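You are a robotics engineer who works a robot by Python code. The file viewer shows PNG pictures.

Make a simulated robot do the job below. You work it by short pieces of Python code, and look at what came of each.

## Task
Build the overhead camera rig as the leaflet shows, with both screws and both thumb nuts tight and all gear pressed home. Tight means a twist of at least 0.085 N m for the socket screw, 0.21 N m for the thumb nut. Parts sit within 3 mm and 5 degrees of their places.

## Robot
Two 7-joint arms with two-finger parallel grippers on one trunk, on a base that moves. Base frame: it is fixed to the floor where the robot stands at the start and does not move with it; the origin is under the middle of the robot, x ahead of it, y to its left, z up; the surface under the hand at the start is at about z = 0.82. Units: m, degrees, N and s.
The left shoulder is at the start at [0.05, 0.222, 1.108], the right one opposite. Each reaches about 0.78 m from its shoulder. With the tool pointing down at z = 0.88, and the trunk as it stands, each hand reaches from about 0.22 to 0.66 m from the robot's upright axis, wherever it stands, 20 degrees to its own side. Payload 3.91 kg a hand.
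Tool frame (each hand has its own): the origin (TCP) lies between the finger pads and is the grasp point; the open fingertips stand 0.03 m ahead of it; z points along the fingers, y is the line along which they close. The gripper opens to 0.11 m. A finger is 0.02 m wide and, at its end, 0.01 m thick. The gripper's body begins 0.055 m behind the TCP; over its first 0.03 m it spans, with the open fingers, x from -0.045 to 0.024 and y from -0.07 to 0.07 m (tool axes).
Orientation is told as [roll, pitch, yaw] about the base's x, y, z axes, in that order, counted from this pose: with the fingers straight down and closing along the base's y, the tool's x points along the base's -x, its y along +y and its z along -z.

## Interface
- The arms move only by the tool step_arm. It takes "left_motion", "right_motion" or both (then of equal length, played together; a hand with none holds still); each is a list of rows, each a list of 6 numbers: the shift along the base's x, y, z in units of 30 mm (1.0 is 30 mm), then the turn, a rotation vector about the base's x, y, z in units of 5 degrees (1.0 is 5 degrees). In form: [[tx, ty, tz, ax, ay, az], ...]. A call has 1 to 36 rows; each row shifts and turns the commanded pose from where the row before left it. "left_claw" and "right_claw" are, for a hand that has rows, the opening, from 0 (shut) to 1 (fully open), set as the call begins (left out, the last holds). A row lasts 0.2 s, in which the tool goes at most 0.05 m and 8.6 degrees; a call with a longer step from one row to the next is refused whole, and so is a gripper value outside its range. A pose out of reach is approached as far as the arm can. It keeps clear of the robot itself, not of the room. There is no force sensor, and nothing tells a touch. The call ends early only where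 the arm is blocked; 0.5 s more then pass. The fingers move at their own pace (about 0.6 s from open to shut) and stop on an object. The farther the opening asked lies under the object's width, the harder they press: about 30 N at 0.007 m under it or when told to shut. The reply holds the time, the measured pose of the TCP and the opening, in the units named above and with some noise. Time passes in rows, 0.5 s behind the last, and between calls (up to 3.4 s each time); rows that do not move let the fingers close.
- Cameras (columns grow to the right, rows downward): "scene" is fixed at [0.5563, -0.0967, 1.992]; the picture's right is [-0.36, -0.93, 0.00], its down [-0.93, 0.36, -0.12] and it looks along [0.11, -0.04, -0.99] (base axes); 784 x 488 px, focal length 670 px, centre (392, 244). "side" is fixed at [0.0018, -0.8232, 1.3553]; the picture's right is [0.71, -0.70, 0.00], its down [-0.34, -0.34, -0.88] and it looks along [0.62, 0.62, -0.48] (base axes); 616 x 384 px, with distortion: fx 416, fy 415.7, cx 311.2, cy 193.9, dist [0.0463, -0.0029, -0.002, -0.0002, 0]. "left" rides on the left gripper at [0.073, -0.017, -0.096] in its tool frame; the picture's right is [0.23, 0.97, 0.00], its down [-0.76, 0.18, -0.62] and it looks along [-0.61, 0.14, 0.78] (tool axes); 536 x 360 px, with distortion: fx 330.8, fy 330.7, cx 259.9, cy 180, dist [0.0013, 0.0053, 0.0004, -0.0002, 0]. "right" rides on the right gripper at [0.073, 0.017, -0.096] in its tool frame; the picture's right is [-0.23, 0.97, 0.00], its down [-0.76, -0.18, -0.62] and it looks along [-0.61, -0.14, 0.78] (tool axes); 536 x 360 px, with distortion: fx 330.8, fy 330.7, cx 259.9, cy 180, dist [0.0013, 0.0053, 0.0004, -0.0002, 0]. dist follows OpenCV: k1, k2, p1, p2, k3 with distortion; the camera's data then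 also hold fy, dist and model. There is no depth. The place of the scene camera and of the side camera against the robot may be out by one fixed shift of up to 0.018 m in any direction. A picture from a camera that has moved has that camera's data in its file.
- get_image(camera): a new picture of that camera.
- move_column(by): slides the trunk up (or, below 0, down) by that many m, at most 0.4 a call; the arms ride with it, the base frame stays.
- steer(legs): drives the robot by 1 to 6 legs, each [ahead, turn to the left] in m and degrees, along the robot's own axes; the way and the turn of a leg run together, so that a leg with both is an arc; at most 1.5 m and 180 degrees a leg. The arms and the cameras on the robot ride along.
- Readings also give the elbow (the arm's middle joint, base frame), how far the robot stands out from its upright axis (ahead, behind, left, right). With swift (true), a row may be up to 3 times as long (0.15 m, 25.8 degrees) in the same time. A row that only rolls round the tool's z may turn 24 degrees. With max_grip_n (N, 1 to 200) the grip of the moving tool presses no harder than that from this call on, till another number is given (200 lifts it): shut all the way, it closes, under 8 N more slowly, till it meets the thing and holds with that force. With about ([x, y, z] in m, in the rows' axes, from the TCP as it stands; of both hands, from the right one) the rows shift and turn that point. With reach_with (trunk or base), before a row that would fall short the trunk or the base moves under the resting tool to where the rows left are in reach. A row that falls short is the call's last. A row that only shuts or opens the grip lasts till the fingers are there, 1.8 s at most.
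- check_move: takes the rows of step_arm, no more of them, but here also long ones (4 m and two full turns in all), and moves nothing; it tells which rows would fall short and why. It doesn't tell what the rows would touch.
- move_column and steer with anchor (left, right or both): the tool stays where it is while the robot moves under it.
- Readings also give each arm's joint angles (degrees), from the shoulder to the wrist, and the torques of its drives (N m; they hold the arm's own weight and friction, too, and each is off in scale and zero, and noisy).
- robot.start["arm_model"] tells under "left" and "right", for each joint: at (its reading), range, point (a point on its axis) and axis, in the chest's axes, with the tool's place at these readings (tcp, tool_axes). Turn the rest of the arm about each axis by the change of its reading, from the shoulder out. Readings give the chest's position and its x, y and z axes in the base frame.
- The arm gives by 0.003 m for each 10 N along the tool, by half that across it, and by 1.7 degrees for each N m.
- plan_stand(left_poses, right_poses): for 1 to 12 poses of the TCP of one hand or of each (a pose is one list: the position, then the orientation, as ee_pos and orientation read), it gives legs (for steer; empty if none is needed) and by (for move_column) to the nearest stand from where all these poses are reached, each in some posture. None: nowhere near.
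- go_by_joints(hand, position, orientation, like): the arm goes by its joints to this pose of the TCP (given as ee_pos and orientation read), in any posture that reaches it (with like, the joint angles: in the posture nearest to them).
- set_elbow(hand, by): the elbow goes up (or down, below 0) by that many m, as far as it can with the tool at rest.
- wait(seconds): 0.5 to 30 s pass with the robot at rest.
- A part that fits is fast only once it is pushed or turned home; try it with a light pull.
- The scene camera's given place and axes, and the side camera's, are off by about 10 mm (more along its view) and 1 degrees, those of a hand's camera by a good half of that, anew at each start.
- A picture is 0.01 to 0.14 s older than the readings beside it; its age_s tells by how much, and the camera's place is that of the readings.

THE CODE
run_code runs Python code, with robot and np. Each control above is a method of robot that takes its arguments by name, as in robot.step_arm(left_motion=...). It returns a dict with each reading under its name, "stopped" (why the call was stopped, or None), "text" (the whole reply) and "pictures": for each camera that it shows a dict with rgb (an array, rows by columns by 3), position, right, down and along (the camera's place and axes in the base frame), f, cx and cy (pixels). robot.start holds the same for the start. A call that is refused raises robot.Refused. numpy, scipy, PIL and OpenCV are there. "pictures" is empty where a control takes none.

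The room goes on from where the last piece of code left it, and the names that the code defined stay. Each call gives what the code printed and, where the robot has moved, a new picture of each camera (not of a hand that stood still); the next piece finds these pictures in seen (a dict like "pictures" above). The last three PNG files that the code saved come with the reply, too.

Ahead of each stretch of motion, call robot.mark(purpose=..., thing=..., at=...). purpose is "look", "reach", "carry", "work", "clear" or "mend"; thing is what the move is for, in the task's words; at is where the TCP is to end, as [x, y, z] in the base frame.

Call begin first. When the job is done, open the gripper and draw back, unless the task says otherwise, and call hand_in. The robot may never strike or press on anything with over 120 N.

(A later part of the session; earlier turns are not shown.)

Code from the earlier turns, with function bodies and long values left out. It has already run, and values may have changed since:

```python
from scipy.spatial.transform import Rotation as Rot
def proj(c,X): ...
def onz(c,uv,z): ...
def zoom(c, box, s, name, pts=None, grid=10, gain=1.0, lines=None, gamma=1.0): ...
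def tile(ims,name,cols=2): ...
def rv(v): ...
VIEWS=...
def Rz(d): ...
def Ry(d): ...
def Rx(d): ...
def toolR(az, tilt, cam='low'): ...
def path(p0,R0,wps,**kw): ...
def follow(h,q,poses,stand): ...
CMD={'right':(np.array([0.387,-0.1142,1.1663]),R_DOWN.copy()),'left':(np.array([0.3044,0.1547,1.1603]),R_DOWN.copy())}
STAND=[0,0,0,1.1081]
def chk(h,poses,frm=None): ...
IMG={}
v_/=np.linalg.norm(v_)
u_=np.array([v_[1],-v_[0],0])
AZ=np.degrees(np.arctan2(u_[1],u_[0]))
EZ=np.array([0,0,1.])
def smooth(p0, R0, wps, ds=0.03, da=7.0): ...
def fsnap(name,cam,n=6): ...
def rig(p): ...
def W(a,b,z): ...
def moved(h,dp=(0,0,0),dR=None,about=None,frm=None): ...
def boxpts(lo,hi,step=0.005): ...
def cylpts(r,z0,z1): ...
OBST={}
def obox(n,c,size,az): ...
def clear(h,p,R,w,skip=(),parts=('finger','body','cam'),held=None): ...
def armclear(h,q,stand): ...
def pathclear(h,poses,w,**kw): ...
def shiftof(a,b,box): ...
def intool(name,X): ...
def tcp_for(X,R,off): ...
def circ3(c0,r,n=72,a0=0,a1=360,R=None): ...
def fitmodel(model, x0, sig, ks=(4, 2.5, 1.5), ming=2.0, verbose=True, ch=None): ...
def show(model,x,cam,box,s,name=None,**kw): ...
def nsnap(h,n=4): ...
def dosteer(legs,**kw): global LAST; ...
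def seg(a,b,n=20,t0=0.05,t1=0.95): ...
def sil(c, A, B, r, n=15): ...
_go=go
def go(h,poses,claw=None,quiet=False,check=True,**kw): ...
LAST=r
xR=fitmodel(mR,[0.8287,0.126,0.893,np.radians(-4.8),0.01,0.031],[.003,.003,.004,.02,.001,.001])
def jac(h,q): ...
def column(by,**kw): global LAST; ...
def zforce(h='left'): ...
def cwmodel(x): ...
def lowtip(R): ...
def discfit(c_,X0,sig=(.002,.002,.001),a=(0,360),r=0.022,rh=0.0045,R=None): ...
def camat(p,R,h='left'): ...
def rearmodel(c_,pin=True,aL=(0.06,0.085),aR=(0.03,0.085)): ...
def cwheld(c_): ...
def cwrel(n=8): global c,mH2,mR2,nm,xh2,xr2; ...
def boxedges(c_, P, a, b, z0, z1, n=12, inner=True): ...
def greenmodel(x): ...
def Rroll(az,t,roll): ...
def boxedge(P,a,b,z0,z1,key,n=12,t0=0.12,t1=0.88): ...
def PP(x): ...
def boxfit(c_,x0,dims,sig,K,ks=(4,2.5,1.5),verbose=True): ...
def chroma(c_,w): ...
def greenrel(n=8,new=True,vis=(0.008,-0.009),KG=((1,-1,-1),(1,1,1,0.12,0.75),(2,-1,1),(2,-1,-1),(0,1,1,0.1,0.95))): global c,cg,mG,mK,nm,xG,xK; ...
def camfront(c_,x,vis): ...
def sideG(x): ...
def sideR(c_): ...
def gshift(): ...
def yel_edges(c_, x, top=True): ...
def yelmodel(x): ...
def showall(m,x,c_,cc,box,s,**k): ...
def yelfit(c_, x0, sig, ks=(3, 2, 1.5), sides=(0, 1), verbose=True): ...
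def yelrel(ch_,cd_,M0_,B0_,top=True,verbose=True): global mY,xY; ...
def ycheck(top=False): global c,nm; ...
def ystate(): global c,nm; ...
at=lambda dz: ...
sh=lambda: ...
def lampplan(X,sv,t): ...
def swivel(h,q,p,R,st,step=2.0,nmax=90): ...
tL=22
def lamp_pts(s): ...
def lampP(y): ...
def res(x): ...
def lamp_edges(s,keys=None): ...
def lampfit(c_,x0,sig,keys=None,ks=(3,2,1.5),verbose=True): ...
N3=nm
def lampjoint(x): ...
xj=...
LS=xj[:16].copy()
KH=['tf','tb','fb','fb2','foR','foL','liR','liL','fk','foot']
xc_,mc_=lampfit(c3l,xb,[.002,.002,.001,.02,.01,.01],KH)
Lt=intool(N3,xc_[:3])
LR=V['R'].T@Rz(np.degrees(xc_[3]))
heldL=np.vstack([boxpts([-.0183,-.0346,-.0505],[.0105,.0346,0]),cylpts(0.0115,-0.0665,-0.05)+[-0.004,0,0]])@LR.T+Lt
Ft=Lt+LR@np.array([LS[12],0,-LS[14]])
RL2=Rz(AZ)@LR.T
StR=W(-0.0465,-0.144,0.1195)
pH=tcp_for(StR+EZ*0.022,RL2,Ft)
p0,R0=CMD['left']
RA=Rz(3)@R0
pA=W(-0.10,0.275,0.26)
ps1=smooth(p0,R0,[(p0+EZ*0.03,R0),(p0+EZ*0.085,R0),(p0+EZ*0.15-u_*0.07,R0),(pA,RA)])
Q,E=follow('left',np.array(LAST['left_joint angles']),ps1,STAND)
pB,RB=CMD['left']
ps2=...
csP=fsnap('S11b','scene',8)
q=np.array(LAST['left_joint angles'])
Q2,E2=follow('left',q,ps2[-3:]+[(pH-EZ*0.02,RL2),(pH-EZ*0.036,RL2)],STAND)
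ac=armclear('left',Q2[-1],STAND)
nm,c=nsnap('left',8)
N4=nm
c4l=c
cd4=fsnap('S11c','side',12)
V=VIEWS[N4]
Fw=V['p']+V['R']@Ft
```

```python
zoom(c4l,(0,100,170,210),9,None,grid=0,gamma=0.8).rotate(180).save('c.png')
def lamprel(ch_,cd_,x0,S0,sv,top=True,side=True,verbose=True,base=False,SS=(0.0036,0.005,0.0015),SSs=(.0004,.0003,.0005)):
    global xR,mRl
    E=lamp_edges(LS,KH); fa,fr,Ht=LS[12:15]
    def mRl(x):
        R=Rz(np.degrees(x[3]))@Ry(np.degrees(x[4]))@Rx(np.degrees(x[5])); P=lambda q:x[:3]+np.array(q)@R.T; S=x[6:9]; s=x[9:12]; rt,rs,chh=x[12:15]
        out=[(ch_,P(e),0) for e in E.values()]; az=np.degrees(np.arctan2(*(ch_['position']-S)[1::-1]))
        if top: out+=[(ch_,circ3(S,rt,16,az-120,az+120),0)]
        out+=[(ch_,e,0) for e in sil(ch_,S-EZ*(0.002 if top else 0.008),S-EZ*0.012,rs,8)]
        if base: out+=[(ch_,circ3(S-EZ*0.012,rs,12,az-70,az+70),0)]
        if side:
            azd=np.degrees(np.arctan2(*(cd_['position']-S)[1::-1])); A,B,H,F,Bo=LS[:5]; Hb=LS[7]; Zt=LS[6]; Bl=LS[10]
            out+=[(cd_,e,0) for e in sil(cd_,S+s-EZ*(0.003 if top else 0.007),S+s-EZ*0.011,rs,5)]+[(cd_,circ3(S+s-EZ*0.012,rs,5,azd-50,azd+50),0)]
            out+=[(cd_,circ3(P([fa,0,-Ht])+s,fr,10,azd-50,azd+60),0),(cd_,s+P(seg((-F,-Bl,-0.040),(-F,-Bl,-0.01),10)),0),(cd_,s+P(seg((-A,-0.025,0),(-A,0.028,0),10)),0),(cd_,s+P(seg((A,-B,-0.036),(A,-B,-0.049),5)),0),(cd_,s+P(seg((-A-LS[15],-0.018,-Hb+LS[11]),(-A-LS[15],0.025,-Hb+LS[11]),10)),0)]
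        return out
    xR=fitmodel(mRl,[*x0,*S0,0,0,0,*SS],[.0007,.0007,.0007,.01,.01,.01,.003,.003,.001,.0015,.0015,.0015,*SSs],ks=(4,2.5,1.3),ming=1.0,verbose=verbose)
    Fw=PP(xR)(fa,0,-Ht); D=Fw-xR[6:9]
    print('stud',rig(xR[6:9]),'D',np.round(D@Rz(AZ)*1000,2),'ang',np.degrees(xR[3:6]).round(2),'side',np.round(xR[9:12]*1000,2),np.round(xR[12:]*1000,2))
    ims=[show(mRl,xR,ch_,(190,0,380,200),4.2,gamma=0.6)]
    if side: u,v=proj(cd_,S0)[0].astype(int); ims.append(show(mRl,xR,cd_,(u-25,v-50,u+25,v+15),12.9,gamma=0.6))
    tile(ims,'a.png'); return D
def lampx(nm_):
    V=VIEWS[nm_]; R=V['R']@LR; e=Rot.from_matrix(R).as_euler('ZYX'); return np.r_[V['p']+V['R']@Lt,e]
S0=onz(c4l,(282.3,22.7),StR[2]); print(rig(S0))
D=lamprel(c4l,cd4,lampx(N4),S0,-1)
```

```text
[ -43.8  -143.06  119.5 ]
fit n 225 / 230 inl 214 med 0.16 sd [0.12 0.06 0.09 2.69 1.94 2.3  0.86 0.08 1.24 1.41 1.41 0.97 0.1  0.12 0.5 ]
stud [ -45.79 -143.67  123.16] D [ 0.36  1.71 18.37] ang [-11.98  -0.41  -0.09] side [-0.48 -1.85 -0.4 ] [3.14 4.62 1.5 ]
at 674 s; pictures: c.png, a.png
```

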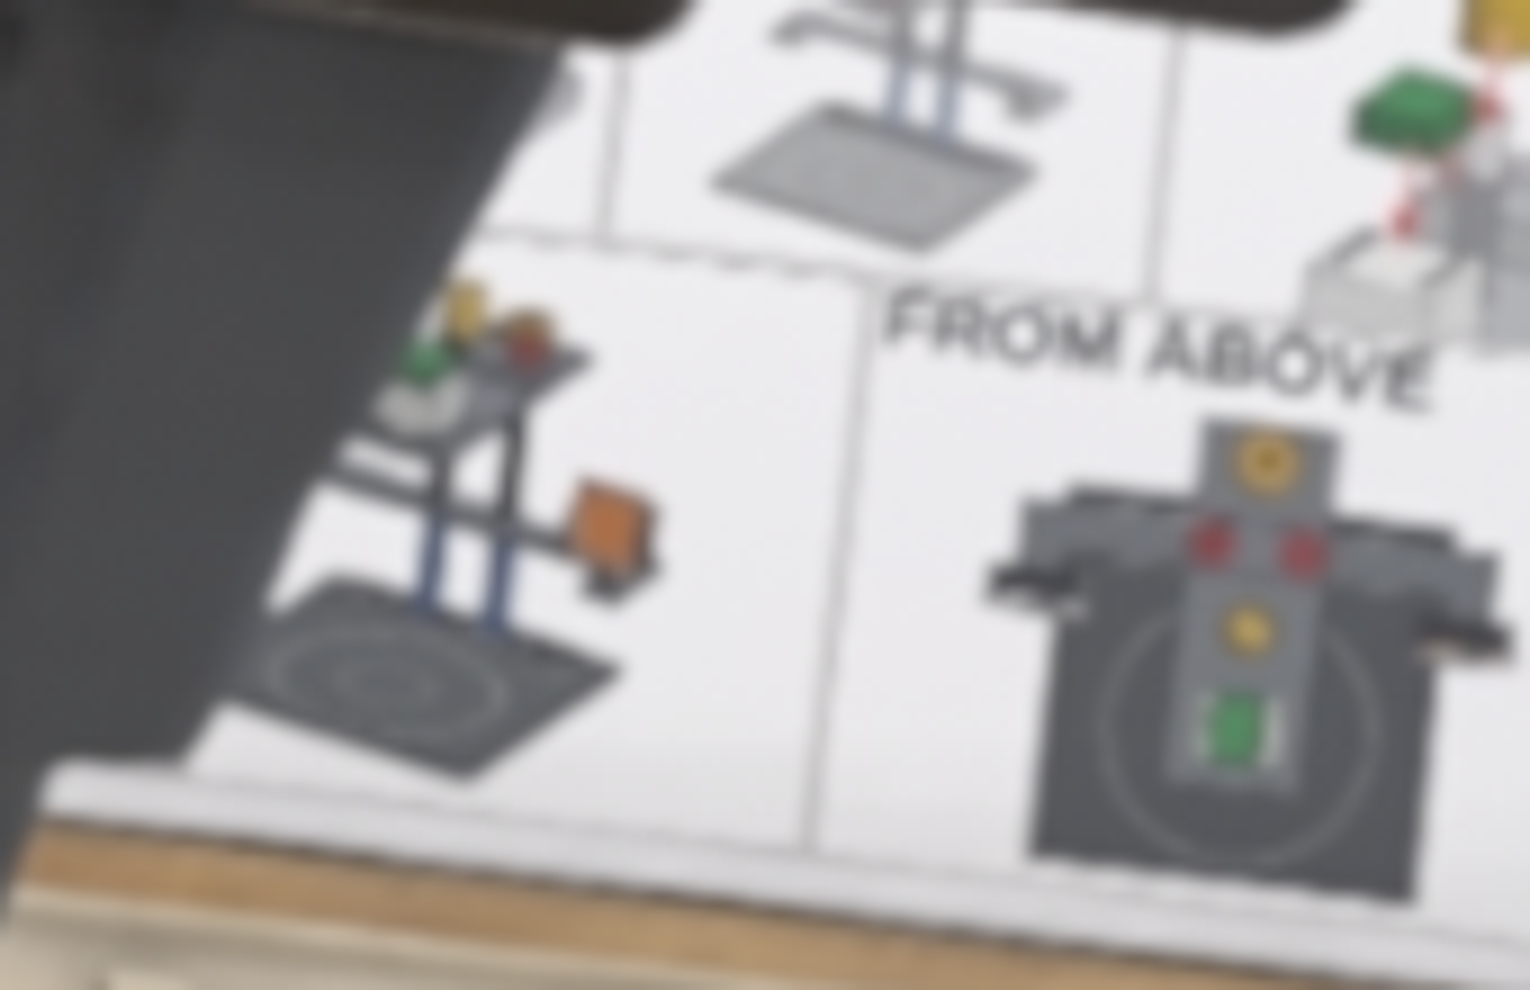

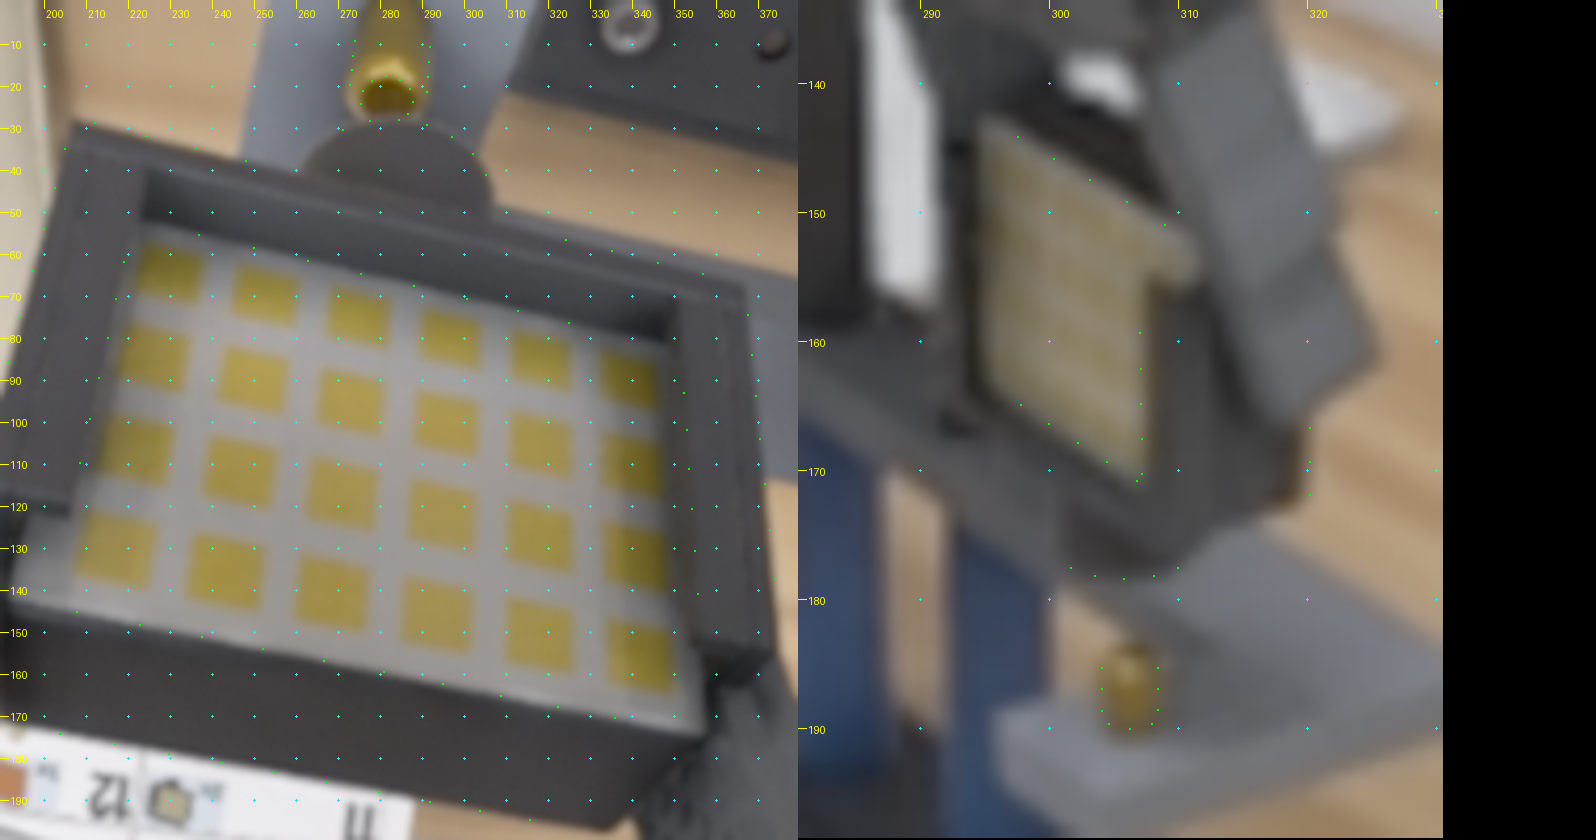

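```python
def lamprel(ch_,cd_,x0,S0,top=True,side=True,verbose=True,base=False,SS=(0.0032,0.0047,0.015),SSs=(.0003,.0003,.002),ssig=(.003,.003,.002)):
    global xR,mRl
    E=lamp_edges(LS,KH); fa,fr,Ht=LS[12:15]
    def mRl(x):
        R=Rz(np.degrees(x[3]))@Ry(np.degrees(x[4]))@Rx(np.degrees(x[5])); P=lambda q:x[:3]+np.array(q)@R.T; S=x[6:9]; s=x[9:12]; rt,rs,L=x[12:15]
        out=[(ch_,P(e),0) for e in E.values()]; az=np.degrees(np.arctan2(*(ch_['position']-S)[1::-1]))
        if top: out+=[(ch_,circ3(S,rt,16,az-120,az+120),0)]
        out+=[(ch_,e,0) for e in sil(ch_,S-EZ*(0.002 if top else 0.010),S-EZ*L,rs,8)]
        if base: out+=[(ch_,circ3(S-EZ*L,rs,12,az-70,az+70),0)]
        if side:
            azd=np.degrees(np.arctan2(*(cd_['position']-S)[1::-1])); A,B,H,F,Bo=LS[:5]; Hb=LS[7]; Zt=LS[6]; Bl=LS[10]
            out+=[(cd_,e,0) for e in sil(cd_,S+s-EZ*(0.003 if top else 0.007),S+s-EZ*0.013,rs,6)]+[(cd_,circ3(S+s-EZ*L,rs,5,azd-50,azd+50),0)]
            if top: out+=[(cd_,circ3(S+s,rt+0.0003,5,azd+130,azd+230),0)]
            out+=[(cd_,circ3(P([fa,0,-Ht])+s,fr,10,azd-50,azd+60),0),(cd_,s+P(seg((-F,-Bl,-0.040),(-F,-Bl,-0.01),10)),0),(cd_,s+P(seg((-A,-0.025,0),(-A,0.028,0),10)),0),(cd_,s+P(seg((A,-B,-0.036),(A,-B,-0.049),5)),0),(cd_,s+P(seg((-A-LS[15],-0.018,-Hb+LS[11]),(-A-LS[15],0.025,-Hb+LS[11]),10)),0)]
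        return out
    xR=fitmodel(mRl,[*x0,*S0,0,0,0,*SS],[.0007,.0007,.0007,.01,.01,.01,*ssig,.0015,.0015,.0015,*SSs],ks=(3,2,1.3),ming=1.0,verbose=verbose)
    Fw=PP(xR)(fa,0,-Ht); D=Fw-xR[6:9]
    print('stud',rig(xR[6:9]),'D',np.round(D@Rz(AZ)*1000,2),'ang',np.degrees(xR[3:6]).round(2),'side',np.round(xR[9:12]*1000,2),np.round(xR[12:]*1000,2))
    ims=[show(mRl,xR,ch_,(190,0,380,200),4.2,gamma=0.6)]
    if side: u,v=proj(cd_,S0)[0].astype(int); ims.append(show(mRl,xR,cd_,(u-25,v-50,u+25,v+15),12.9,gamma=0.6))
    tile(ims,'a.png'); return D
D=lamprel(c4l,cd4,lampx(N4),xR[6:9])
```

```text
fit n 228 / 237 inl 222 med 0.14 sd [0.12 0.06 0.09 2.68 1.94 2.3  0.61 0.07 0.87 1.3  1.32 0.91 0.1  0.1  0.87]
stud [ -46.54 -143.82  124.26] D [ 1.1   1.85 17.28] ang [-11.99  -0.41  -0.1 ] side [-0.18 -1.74 -0.48] [ 3.12  4.66 15.69]
at 674 s; pictures: a.png
```

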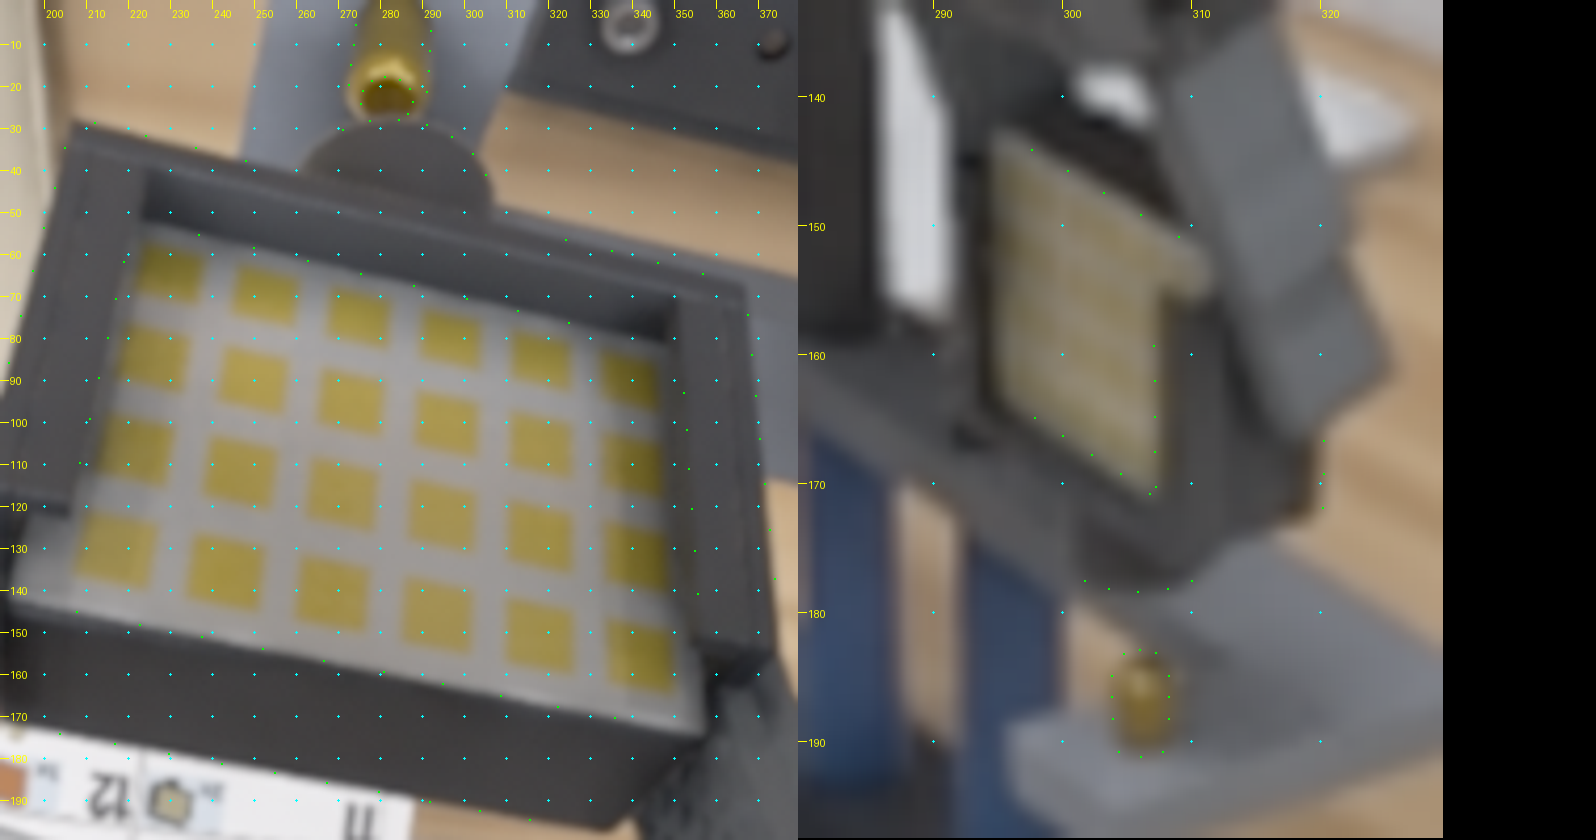

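```python
SR=xR[6:9].copy(); SS=tuple(xR[12:15]); Fw=PP(xR)(LS[12],0,-LS[14])
p1,R1_=moved('left',-u_*0.0008-v_*0.0015,Rz(0.3)@rv(v_*np.radians(0.3)),about=Fw)
go('left',[(p1-EZ*z,R1_) for z in(0.004,0.010,0.014)],check=False,quiet=True)
def lcheck(S0,side=True):
    global nm,c
    nm,c=nsnap('left',8); cdx=fsnap('Sl','side',12); D=lamprel(c,cdx,lampx(nm),S0,top=False,base=True,side=side,SS=SS,SSs=(1e-4,1e-4,3e-4),ssig=(.0015,.0015,.0007)); V=VIEWS[nm]
    print('zerr %.1f'%((V['p'][2]-CMD['left'][0][2])*1000),'F',zforce().round(1)); return D
D=lcheck(SR); F0=zforce(); NL0=nm
```

```text
L205 cam-cmd [-0.9  1.3 -0.2] [-0.1  -0.06 -0.26]
fit n 212 / 228 inl 206 med 0.12 sd [0.13 0.06 0.09 2.7  1.99 2.44 0.4  0.09 0.57 1.25 1.26 0.93 0.1  0.08 0.29]
stud [ -45.96 -144.11  124.33] D [-0.95 -0.67  3.07] ang [-11.82   0.    -0.15] side [ 0.27 -1.21  0.45] [ 3.12  4.69 15.68]
zerr -0.2 F [-2.4 -0.7 23.8]
at 675 s; pictures: scene, left, side, a.png
```

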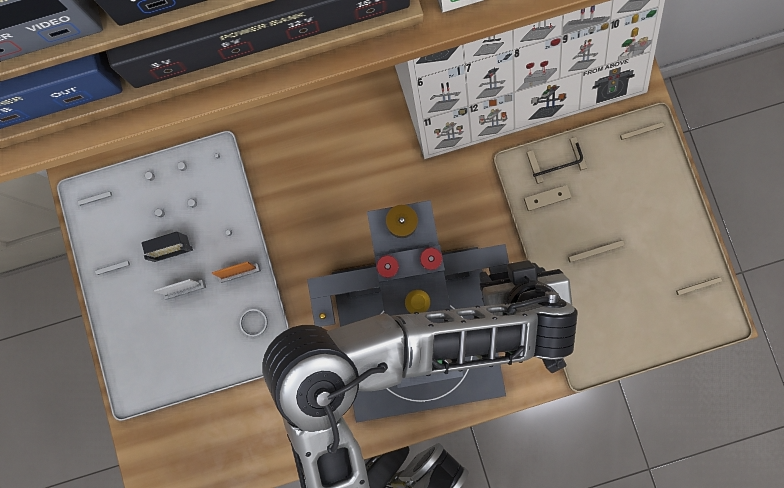

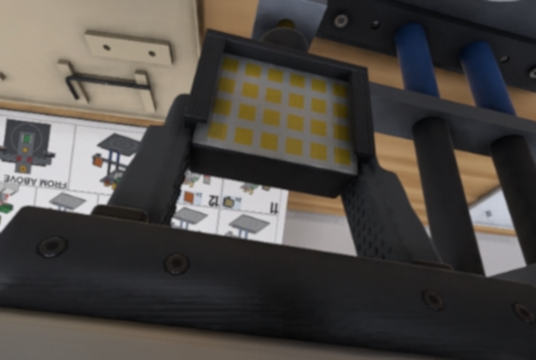

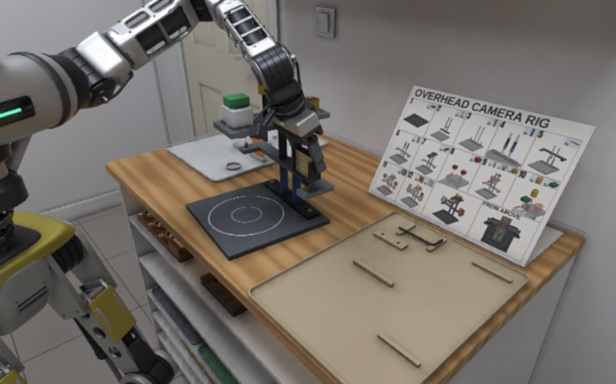

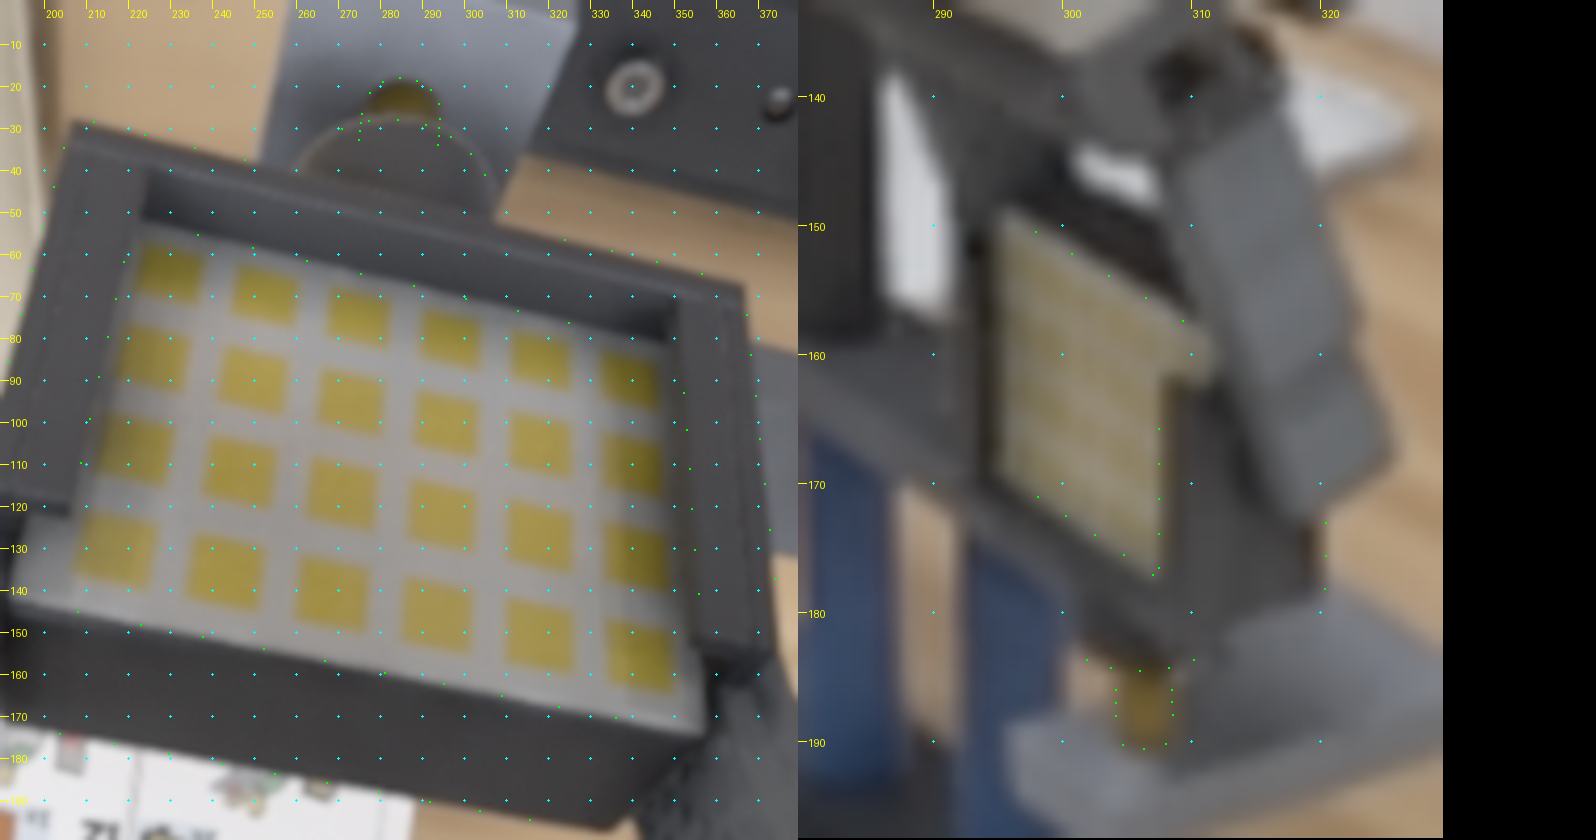

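```python
p0,R0=CMD['left']; dd=u_*0.0007+v_*0.0006; D0=D[2]
def lstate():
    global nm,c
    nm,c=nsnap('left',6); V=VIEWS[nm]; ze=V['p'][2]-CMD['left'][0][2]
    print('depth %.1f'%((VIEWS[NL0]['p'][2]-V['p'][2]-D0)*1000),'zerr %.1f'%(ze*1000),'dF',(zforce()-F0).round(1),'slip',shiftof(IMG[NL0],IMG[nm],(235,70,340,150)).round(2)); return ze
go('left',[(p0+dd-EZ*z,R0) for z in(0.002,0.005,0.009)],check=False,quiet=True); ze=lstate()
if ze<0.0015:
    go('left',[(p0+dd-EZ*z,R0) for z in(0.013,0.0175)],check=False,quiet=True); ze=lstate()
cdx=fsnap('Sy','side',10); tile([zoom(c,(190,0,380,200),4.2,None,gamma=0.6),zoom(cdx,(281,135,331,200),12.9,None,gamma=0.6)],'a.png')
```

```text
L206 cam-cmd [ 0.2  2.3 -0.6] [-0.08 -0.07 -0.32]
depth 5.9 zerr -0.2 dF [ 0.7 -0.2  0. ] slip [-0.02 -0.02]
L207 cam-cmd [ 0.1  2.1 -1.2] [ 0.   -0.02 -0.12]
depth 15.1 zerr -0.9 dF [ 0.7 -1.  -1. ] slip [-0.04 -0.06]
at 676 s; pictures: scene, left, side, a.png
```

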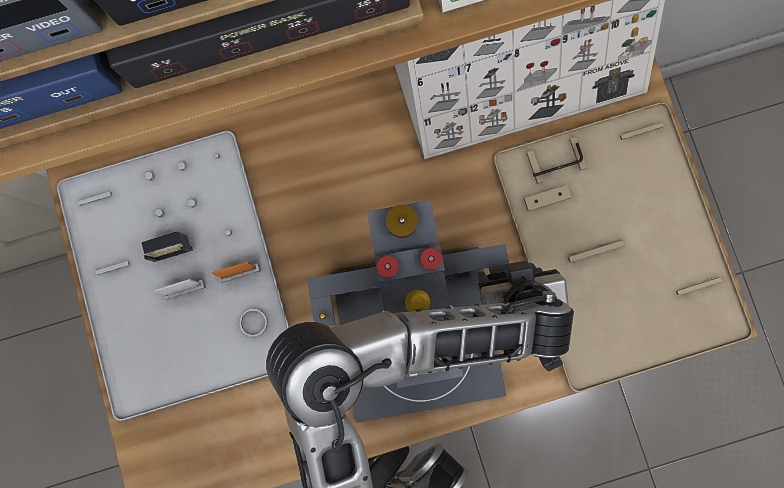

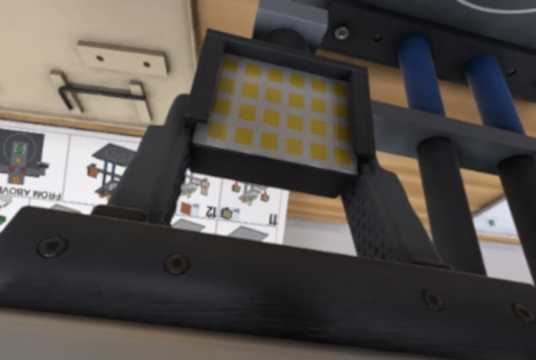

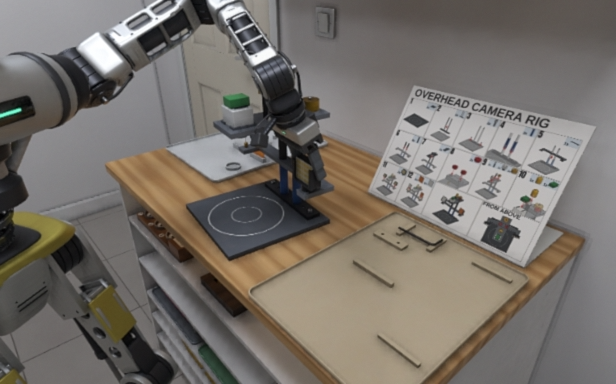

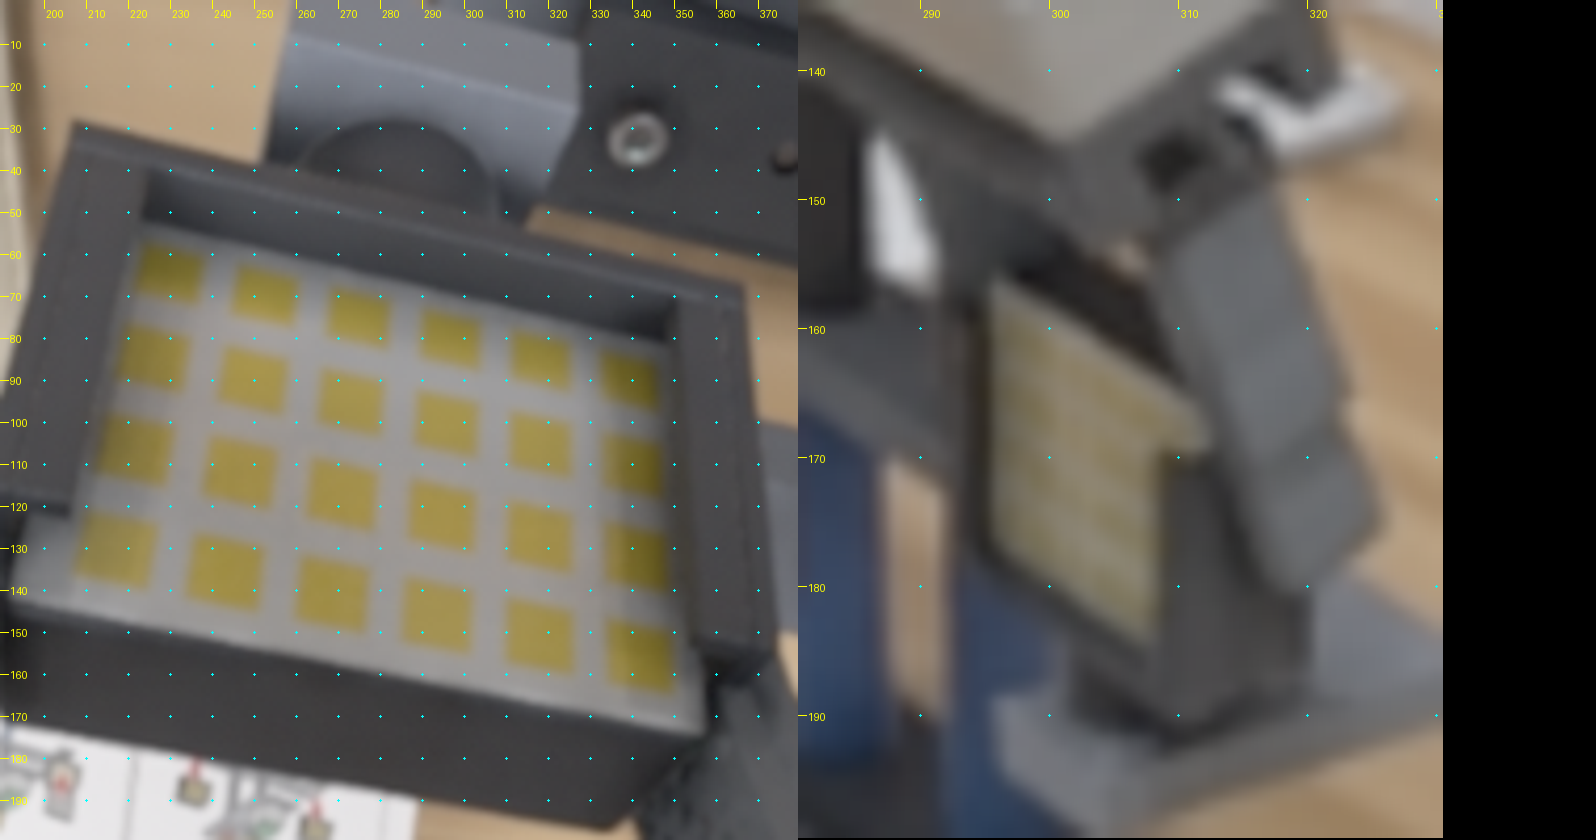

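```python
p0,R0=CMD['left']; zc=p0[2]-0.001
at=lambda dz:(np.r_[p0[:2],zc+dz],R0)
robot.mark(purpose='work',thing='right lamp: press home',at=list(at(0)[0]))
NL1=nm; sh=lambda:print('bar',shiftof(IMG[NL1],IMG[nm],(248,3,332,27)).round(2),shiftof(IMG[NL1],IMG[nm],(378,85,470,165)).round(2))
_go('left',[at(-0.0015),at(-0.0045),at(-0.007)],None,True); ze=lstate(); sh()
zt_=VIEWS[nm]['p'][2]; zc=min(zc+0.002,zt_+0.0005)
_go('left',[at(-0.002),at(0.0028)],None,True); ze=lstate(); sh()
zoom(c,(190,0,480,200),4.2,'a.png',gamma=0.6)
```

```text
L208 cam-cmd [0.  2.7 6.4] [-0.14 -0.55 -0.2 ]
depth 15.9 zerr 6.3 dF [  0.4  -4.3 -13.3] slip [ 0.05 -0.02]
bar [-0.54  2.11] [0.33 1.77]
L209 cam-cmd [ 0.4  2.  -4.7] [-0.2  -0.34 -0.14]
depth 16.2 zerr -3.5 dF [ 2.1 -2.8  5.1] slip [-0.03 -0.07]
bar [-0.64  2.09] [0.28 1.78]
at 678 s; pictures: scene, side, a.png
```

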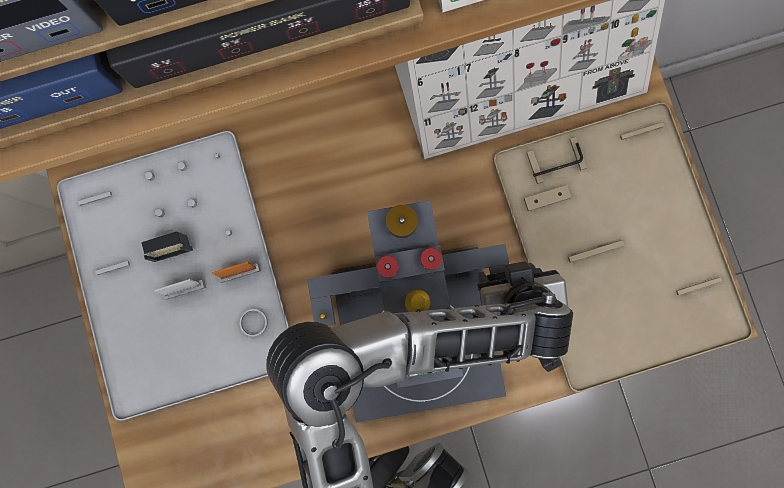

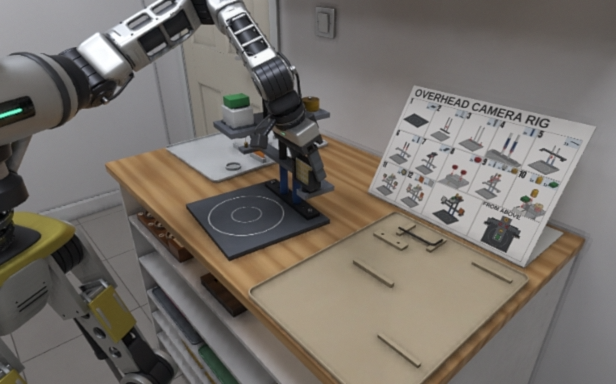

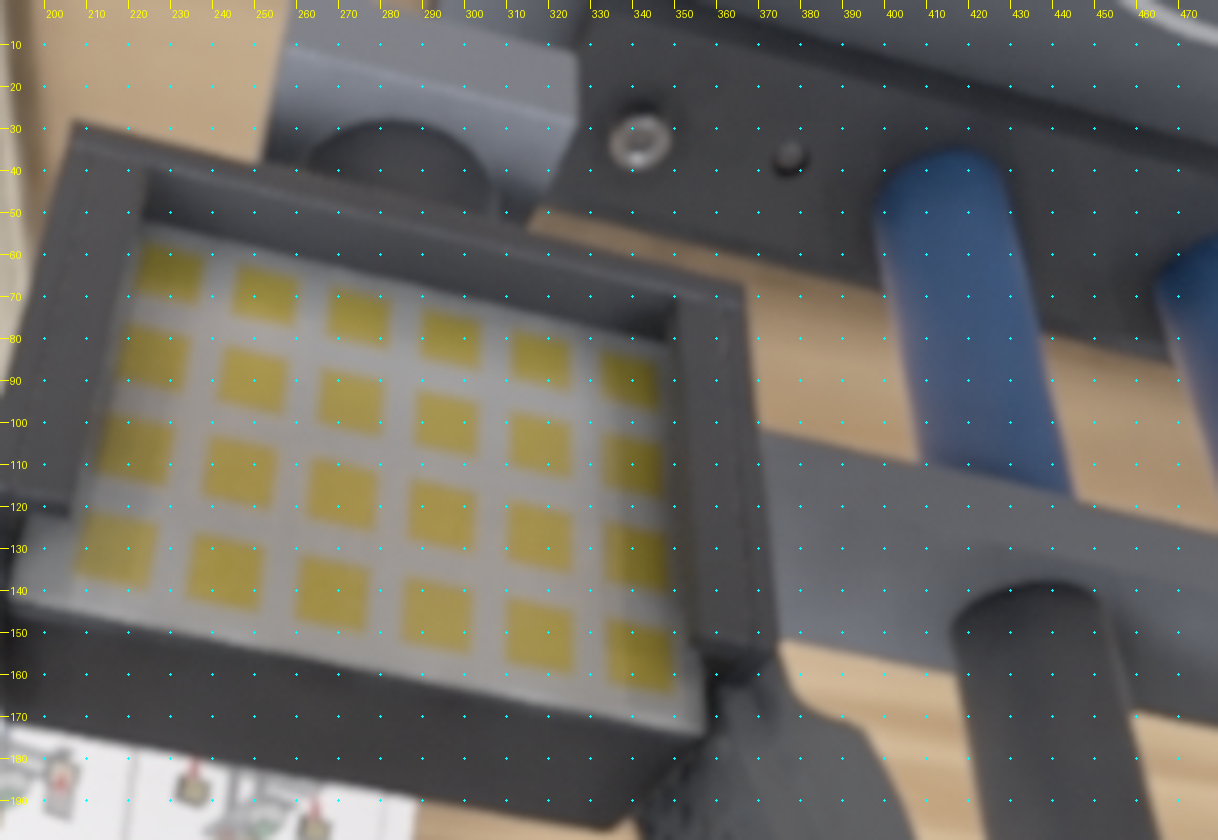

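```python
xLR,_=lampfit(c,lampx(nm),[.0007,.0007,.0007,.01,.01,.01],KH); print(rig(xLR[:3]),np.degrees(xLR[3:])); NLR=nm
obox('lampR',PP(xLR)(-0.004,0,-0.033),(0.029,0.0692,0.066),AZ)
yL1=np.r_[xj[24:26],xj[18],xj[26]]; aL=np.degrees(yL1[3]); RL=toolR(aL+0.2,tL,'low'); pL=lampP(yL1)([0.005,0,-0.014])-RL[:,2]*0.016
p0,R0=at(0.0)
ps=smooth(p0,R0,[(p0-R0[:,2]*0.025,R0),(p0-R0[:,2]*0.055,R0),(W(-0.125,-0.15,0.30),R0),(W(-0.15,-0.06,0.345),R0),(W(-0.145,0.07,0.345),toolR(-10,tL,'low')),(W(-0.02,0.27,0.24),toolR(-6,tL,'low')),(pL-RL[:,2]*0.06,RL)])
print(len(ps),pathclear('left',ps[3:],0.077),[clear('left',*p,0.077) for p in ps[:3]],chk('left',ps+[(pL,RL)]))
Q,E=follow('left',np.array(LAST['left_joint angles']),ps+[(pL,RL)],STAND); print(Q[-1].round(),E.max(),min(armclear('left',q,STAND) for q in Q))
```

```text
fit n 137 / 138 inl 135 med 0.15 sd [0.13 0.06 0.09 2.84 1.89 2.25]
[ -41.8  -143.23  174.65] [-11.5729  -0.1392  -0.1166]
29 ((0.0238, 'finger', 'greenOn'), 8) [(0.0023, 'finger', 'lampR'), (0.0244, 'finger', 'lampR'), (0.0484, 'finger', 'headplate')] True
[  94.  116. -111.   65.   92.  -51.   12.] 0.00017960855012125087 (0.0612, 'fore', 'beaconOn')
at 678 s; pictures: scene, side
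```

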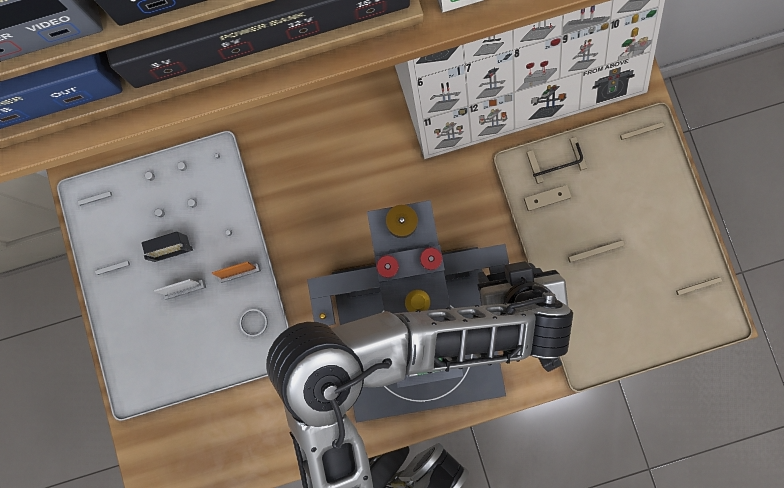

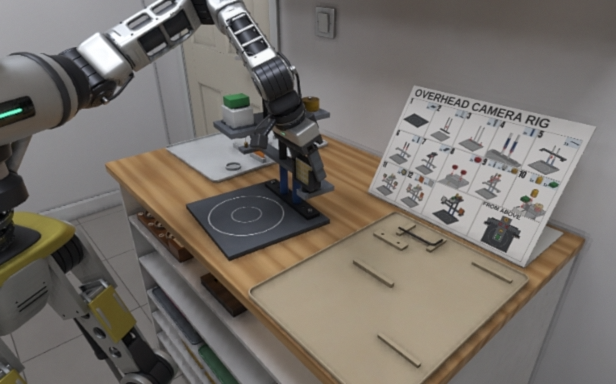

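```python
robot.mark(purpose='clear',thing='right lamp',at=list(ps[2][0]))
go('left',[at(-0.0005)]+[at(-0.0005)]*2+ps[:2],claw=0.72,quiet=True,check=False)
robot.mark(purpose='reach',thing='left lamp',at=list(pL))
go('left',ps[2:])
nm,c=nsnap('left',8); N1=nm; c1l=c
xa,ma=lampfit(c1l,[*yL1,0,0],[.002,.002,.001,.02,1e-4,1e-4]); print(np.round(xa*1000,1),np.degrees(xa[3]))
show(ma,xa,c1l,(160,0,400,160),4,'a.png',gamma=0.6)
```

```text
t=685.5 left cmd [0.8122 0.228  0.9474] meas-cmd [ 1.2 -0.7  0.8] [-0.18  0.11 -0.43] fk-cmd [ 1.3 -0.2 -0.3] [-0.26  0.1  -0.41] open 0.0796
   q [ 88.3 122.4 -97.3  75.1  88.1 -60.4  14.2] tau [-2.5, 0.5, 6.43, -1.14, -0.28, 0.44, 0.03] chest z 1.1617 stopped: None
L210 cam-cmd [-0.7  0.1  1.1] [-0.2   0.05 -0.43]
fit n 131 / 154 inl 125 med 0.11 sd [0.13 0.05 0.14 2.64 0.1  0.1 ]
[836.4 226.2 890.9 -77.6   0.    0. ] -4.444833423611413
at 685 s; pictures: scene, left, side, a.png
```

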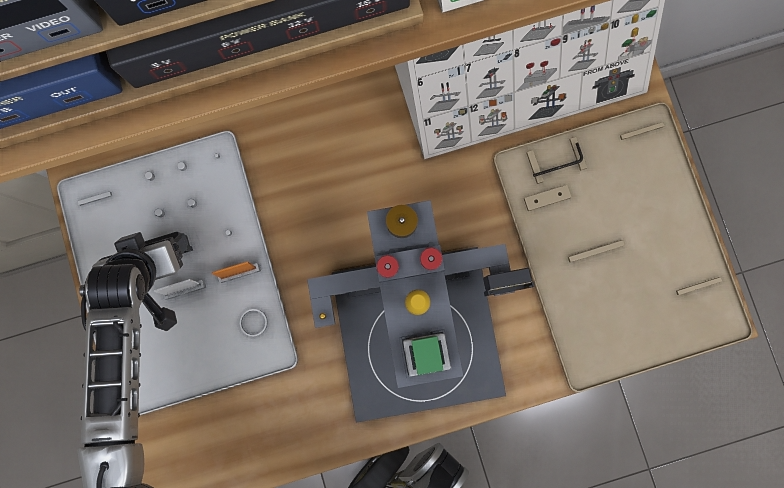

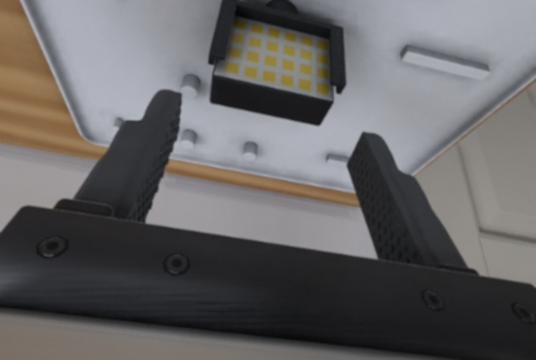

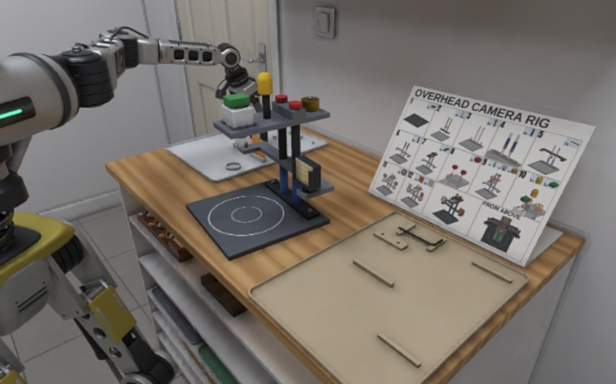

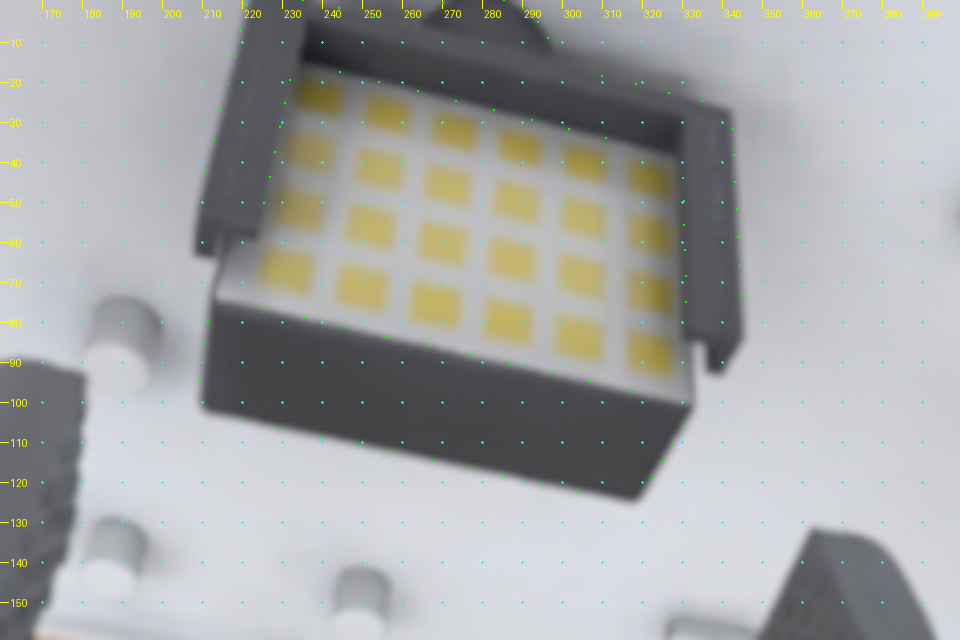

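```python
e=VIEWS[N1]['p']-CMD['left'][0]; aL=np.degrees(xa[3])
RL=toolR(aL+0.1,tL,'low'); pL=PP(xa)(0.005,0,-0.014)-RL[:,2]*0.016-np.array([0.0002,0.0004,0])
go('left',path(*CMD['left'],[(pL,RL)],ds=0.016))
nm,c=nsnap('left',8); N2=nm
xb,mb=lampfit(c,xa,[.002,.002,.001,.02,1e-4,1e-4]); it=intool(N2,xb[:3]); print(np.round(xb*1000,1),np.degrees(xb[3]),it,np.degrees(np.arctan2(*VIEWS[N2]['R'][1::-1,1]))-90)
dt=(it-np.array([-0.0010,0,it[2]]))*0.8; print(dt)
assert np.abs(dt).max()<0.003
go('left',[moved('left',VIEWS[N2]['R']@dt)],claw=0.0,check=False)
nm,c=nsnap('left',8); N3=nm
xc_,mc_=lampfit(c,xb,[.002,.002,.001,.02,.01,.01],KH); print(np.round(xc_[:3]*1000,1),np.degrees(xc_[3:]),intool(N3,xc_[:3]))
show(mc_,xc_,c,(160,10,400,220),4,'a.png',gamma=0.6)
```

```text
t=686.7 left cmd [0.8353 0.2259 0.8917] meas-cmd [ 1.9  0.5 -1. ] [-0.18  0.11 -0.33] fk-cmd [ 2.2  0.6 -0.6] [-0.18 -0.02 -0.29] open 0.0796
   q [  93.9  115.3 -111.1   64.2   92.5  -51.7   10.2] tau [-1.73, -0.77, 5.75, -1.38, -0.22, 0.35, 0.03] chest z 1.1617 stopped: None
L211 cam-cmd [0.7 1.5 0.2] [-0.14 -0.04 -0.26]
fit n 148 / 154 inl 145 med 0.13 sd [0.07 0.03 0.07 2.14 0.1  0.1 ]
[836.3 226.8 890.8 -79.3  -0.   -0. ] -4.5408215909373775 [0.0007 0.     0.0002] -4.639156246714791
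[0.0013 0.     0.    ]
t=687.4 left cmd [0.834  0.226  0.8912] meas-cmd [0.4 0.2 1. ] [-0.18  0.11 -0.33] fk-cmd [ 1.5  1.1 -0.5] [-0.14 -0.02 -0.34] open 0.0635
   q [  93.7  115.7 -111.    64.8   92.3  -51.6   10.4] tau [-1.35, -0.73, 5.81, -1.27, -0.26, 0.32, 0.0] chest z 1.1617 stopped: None
L212 cam-cmd [0.2 1.7 0.5] [-0.12  0.08 -0.31]
fit n 134 / 138 inl 132 med 0.10 sd [0.12 0.06 0.08 2.87 1.71 2.12]
[835.  226.9 891.1] [-4.6754 -0.1224 -0.105 ] [-0.     -0.0001  0.0005]
at 687 s; pictures: scene, left, side, a.png
```

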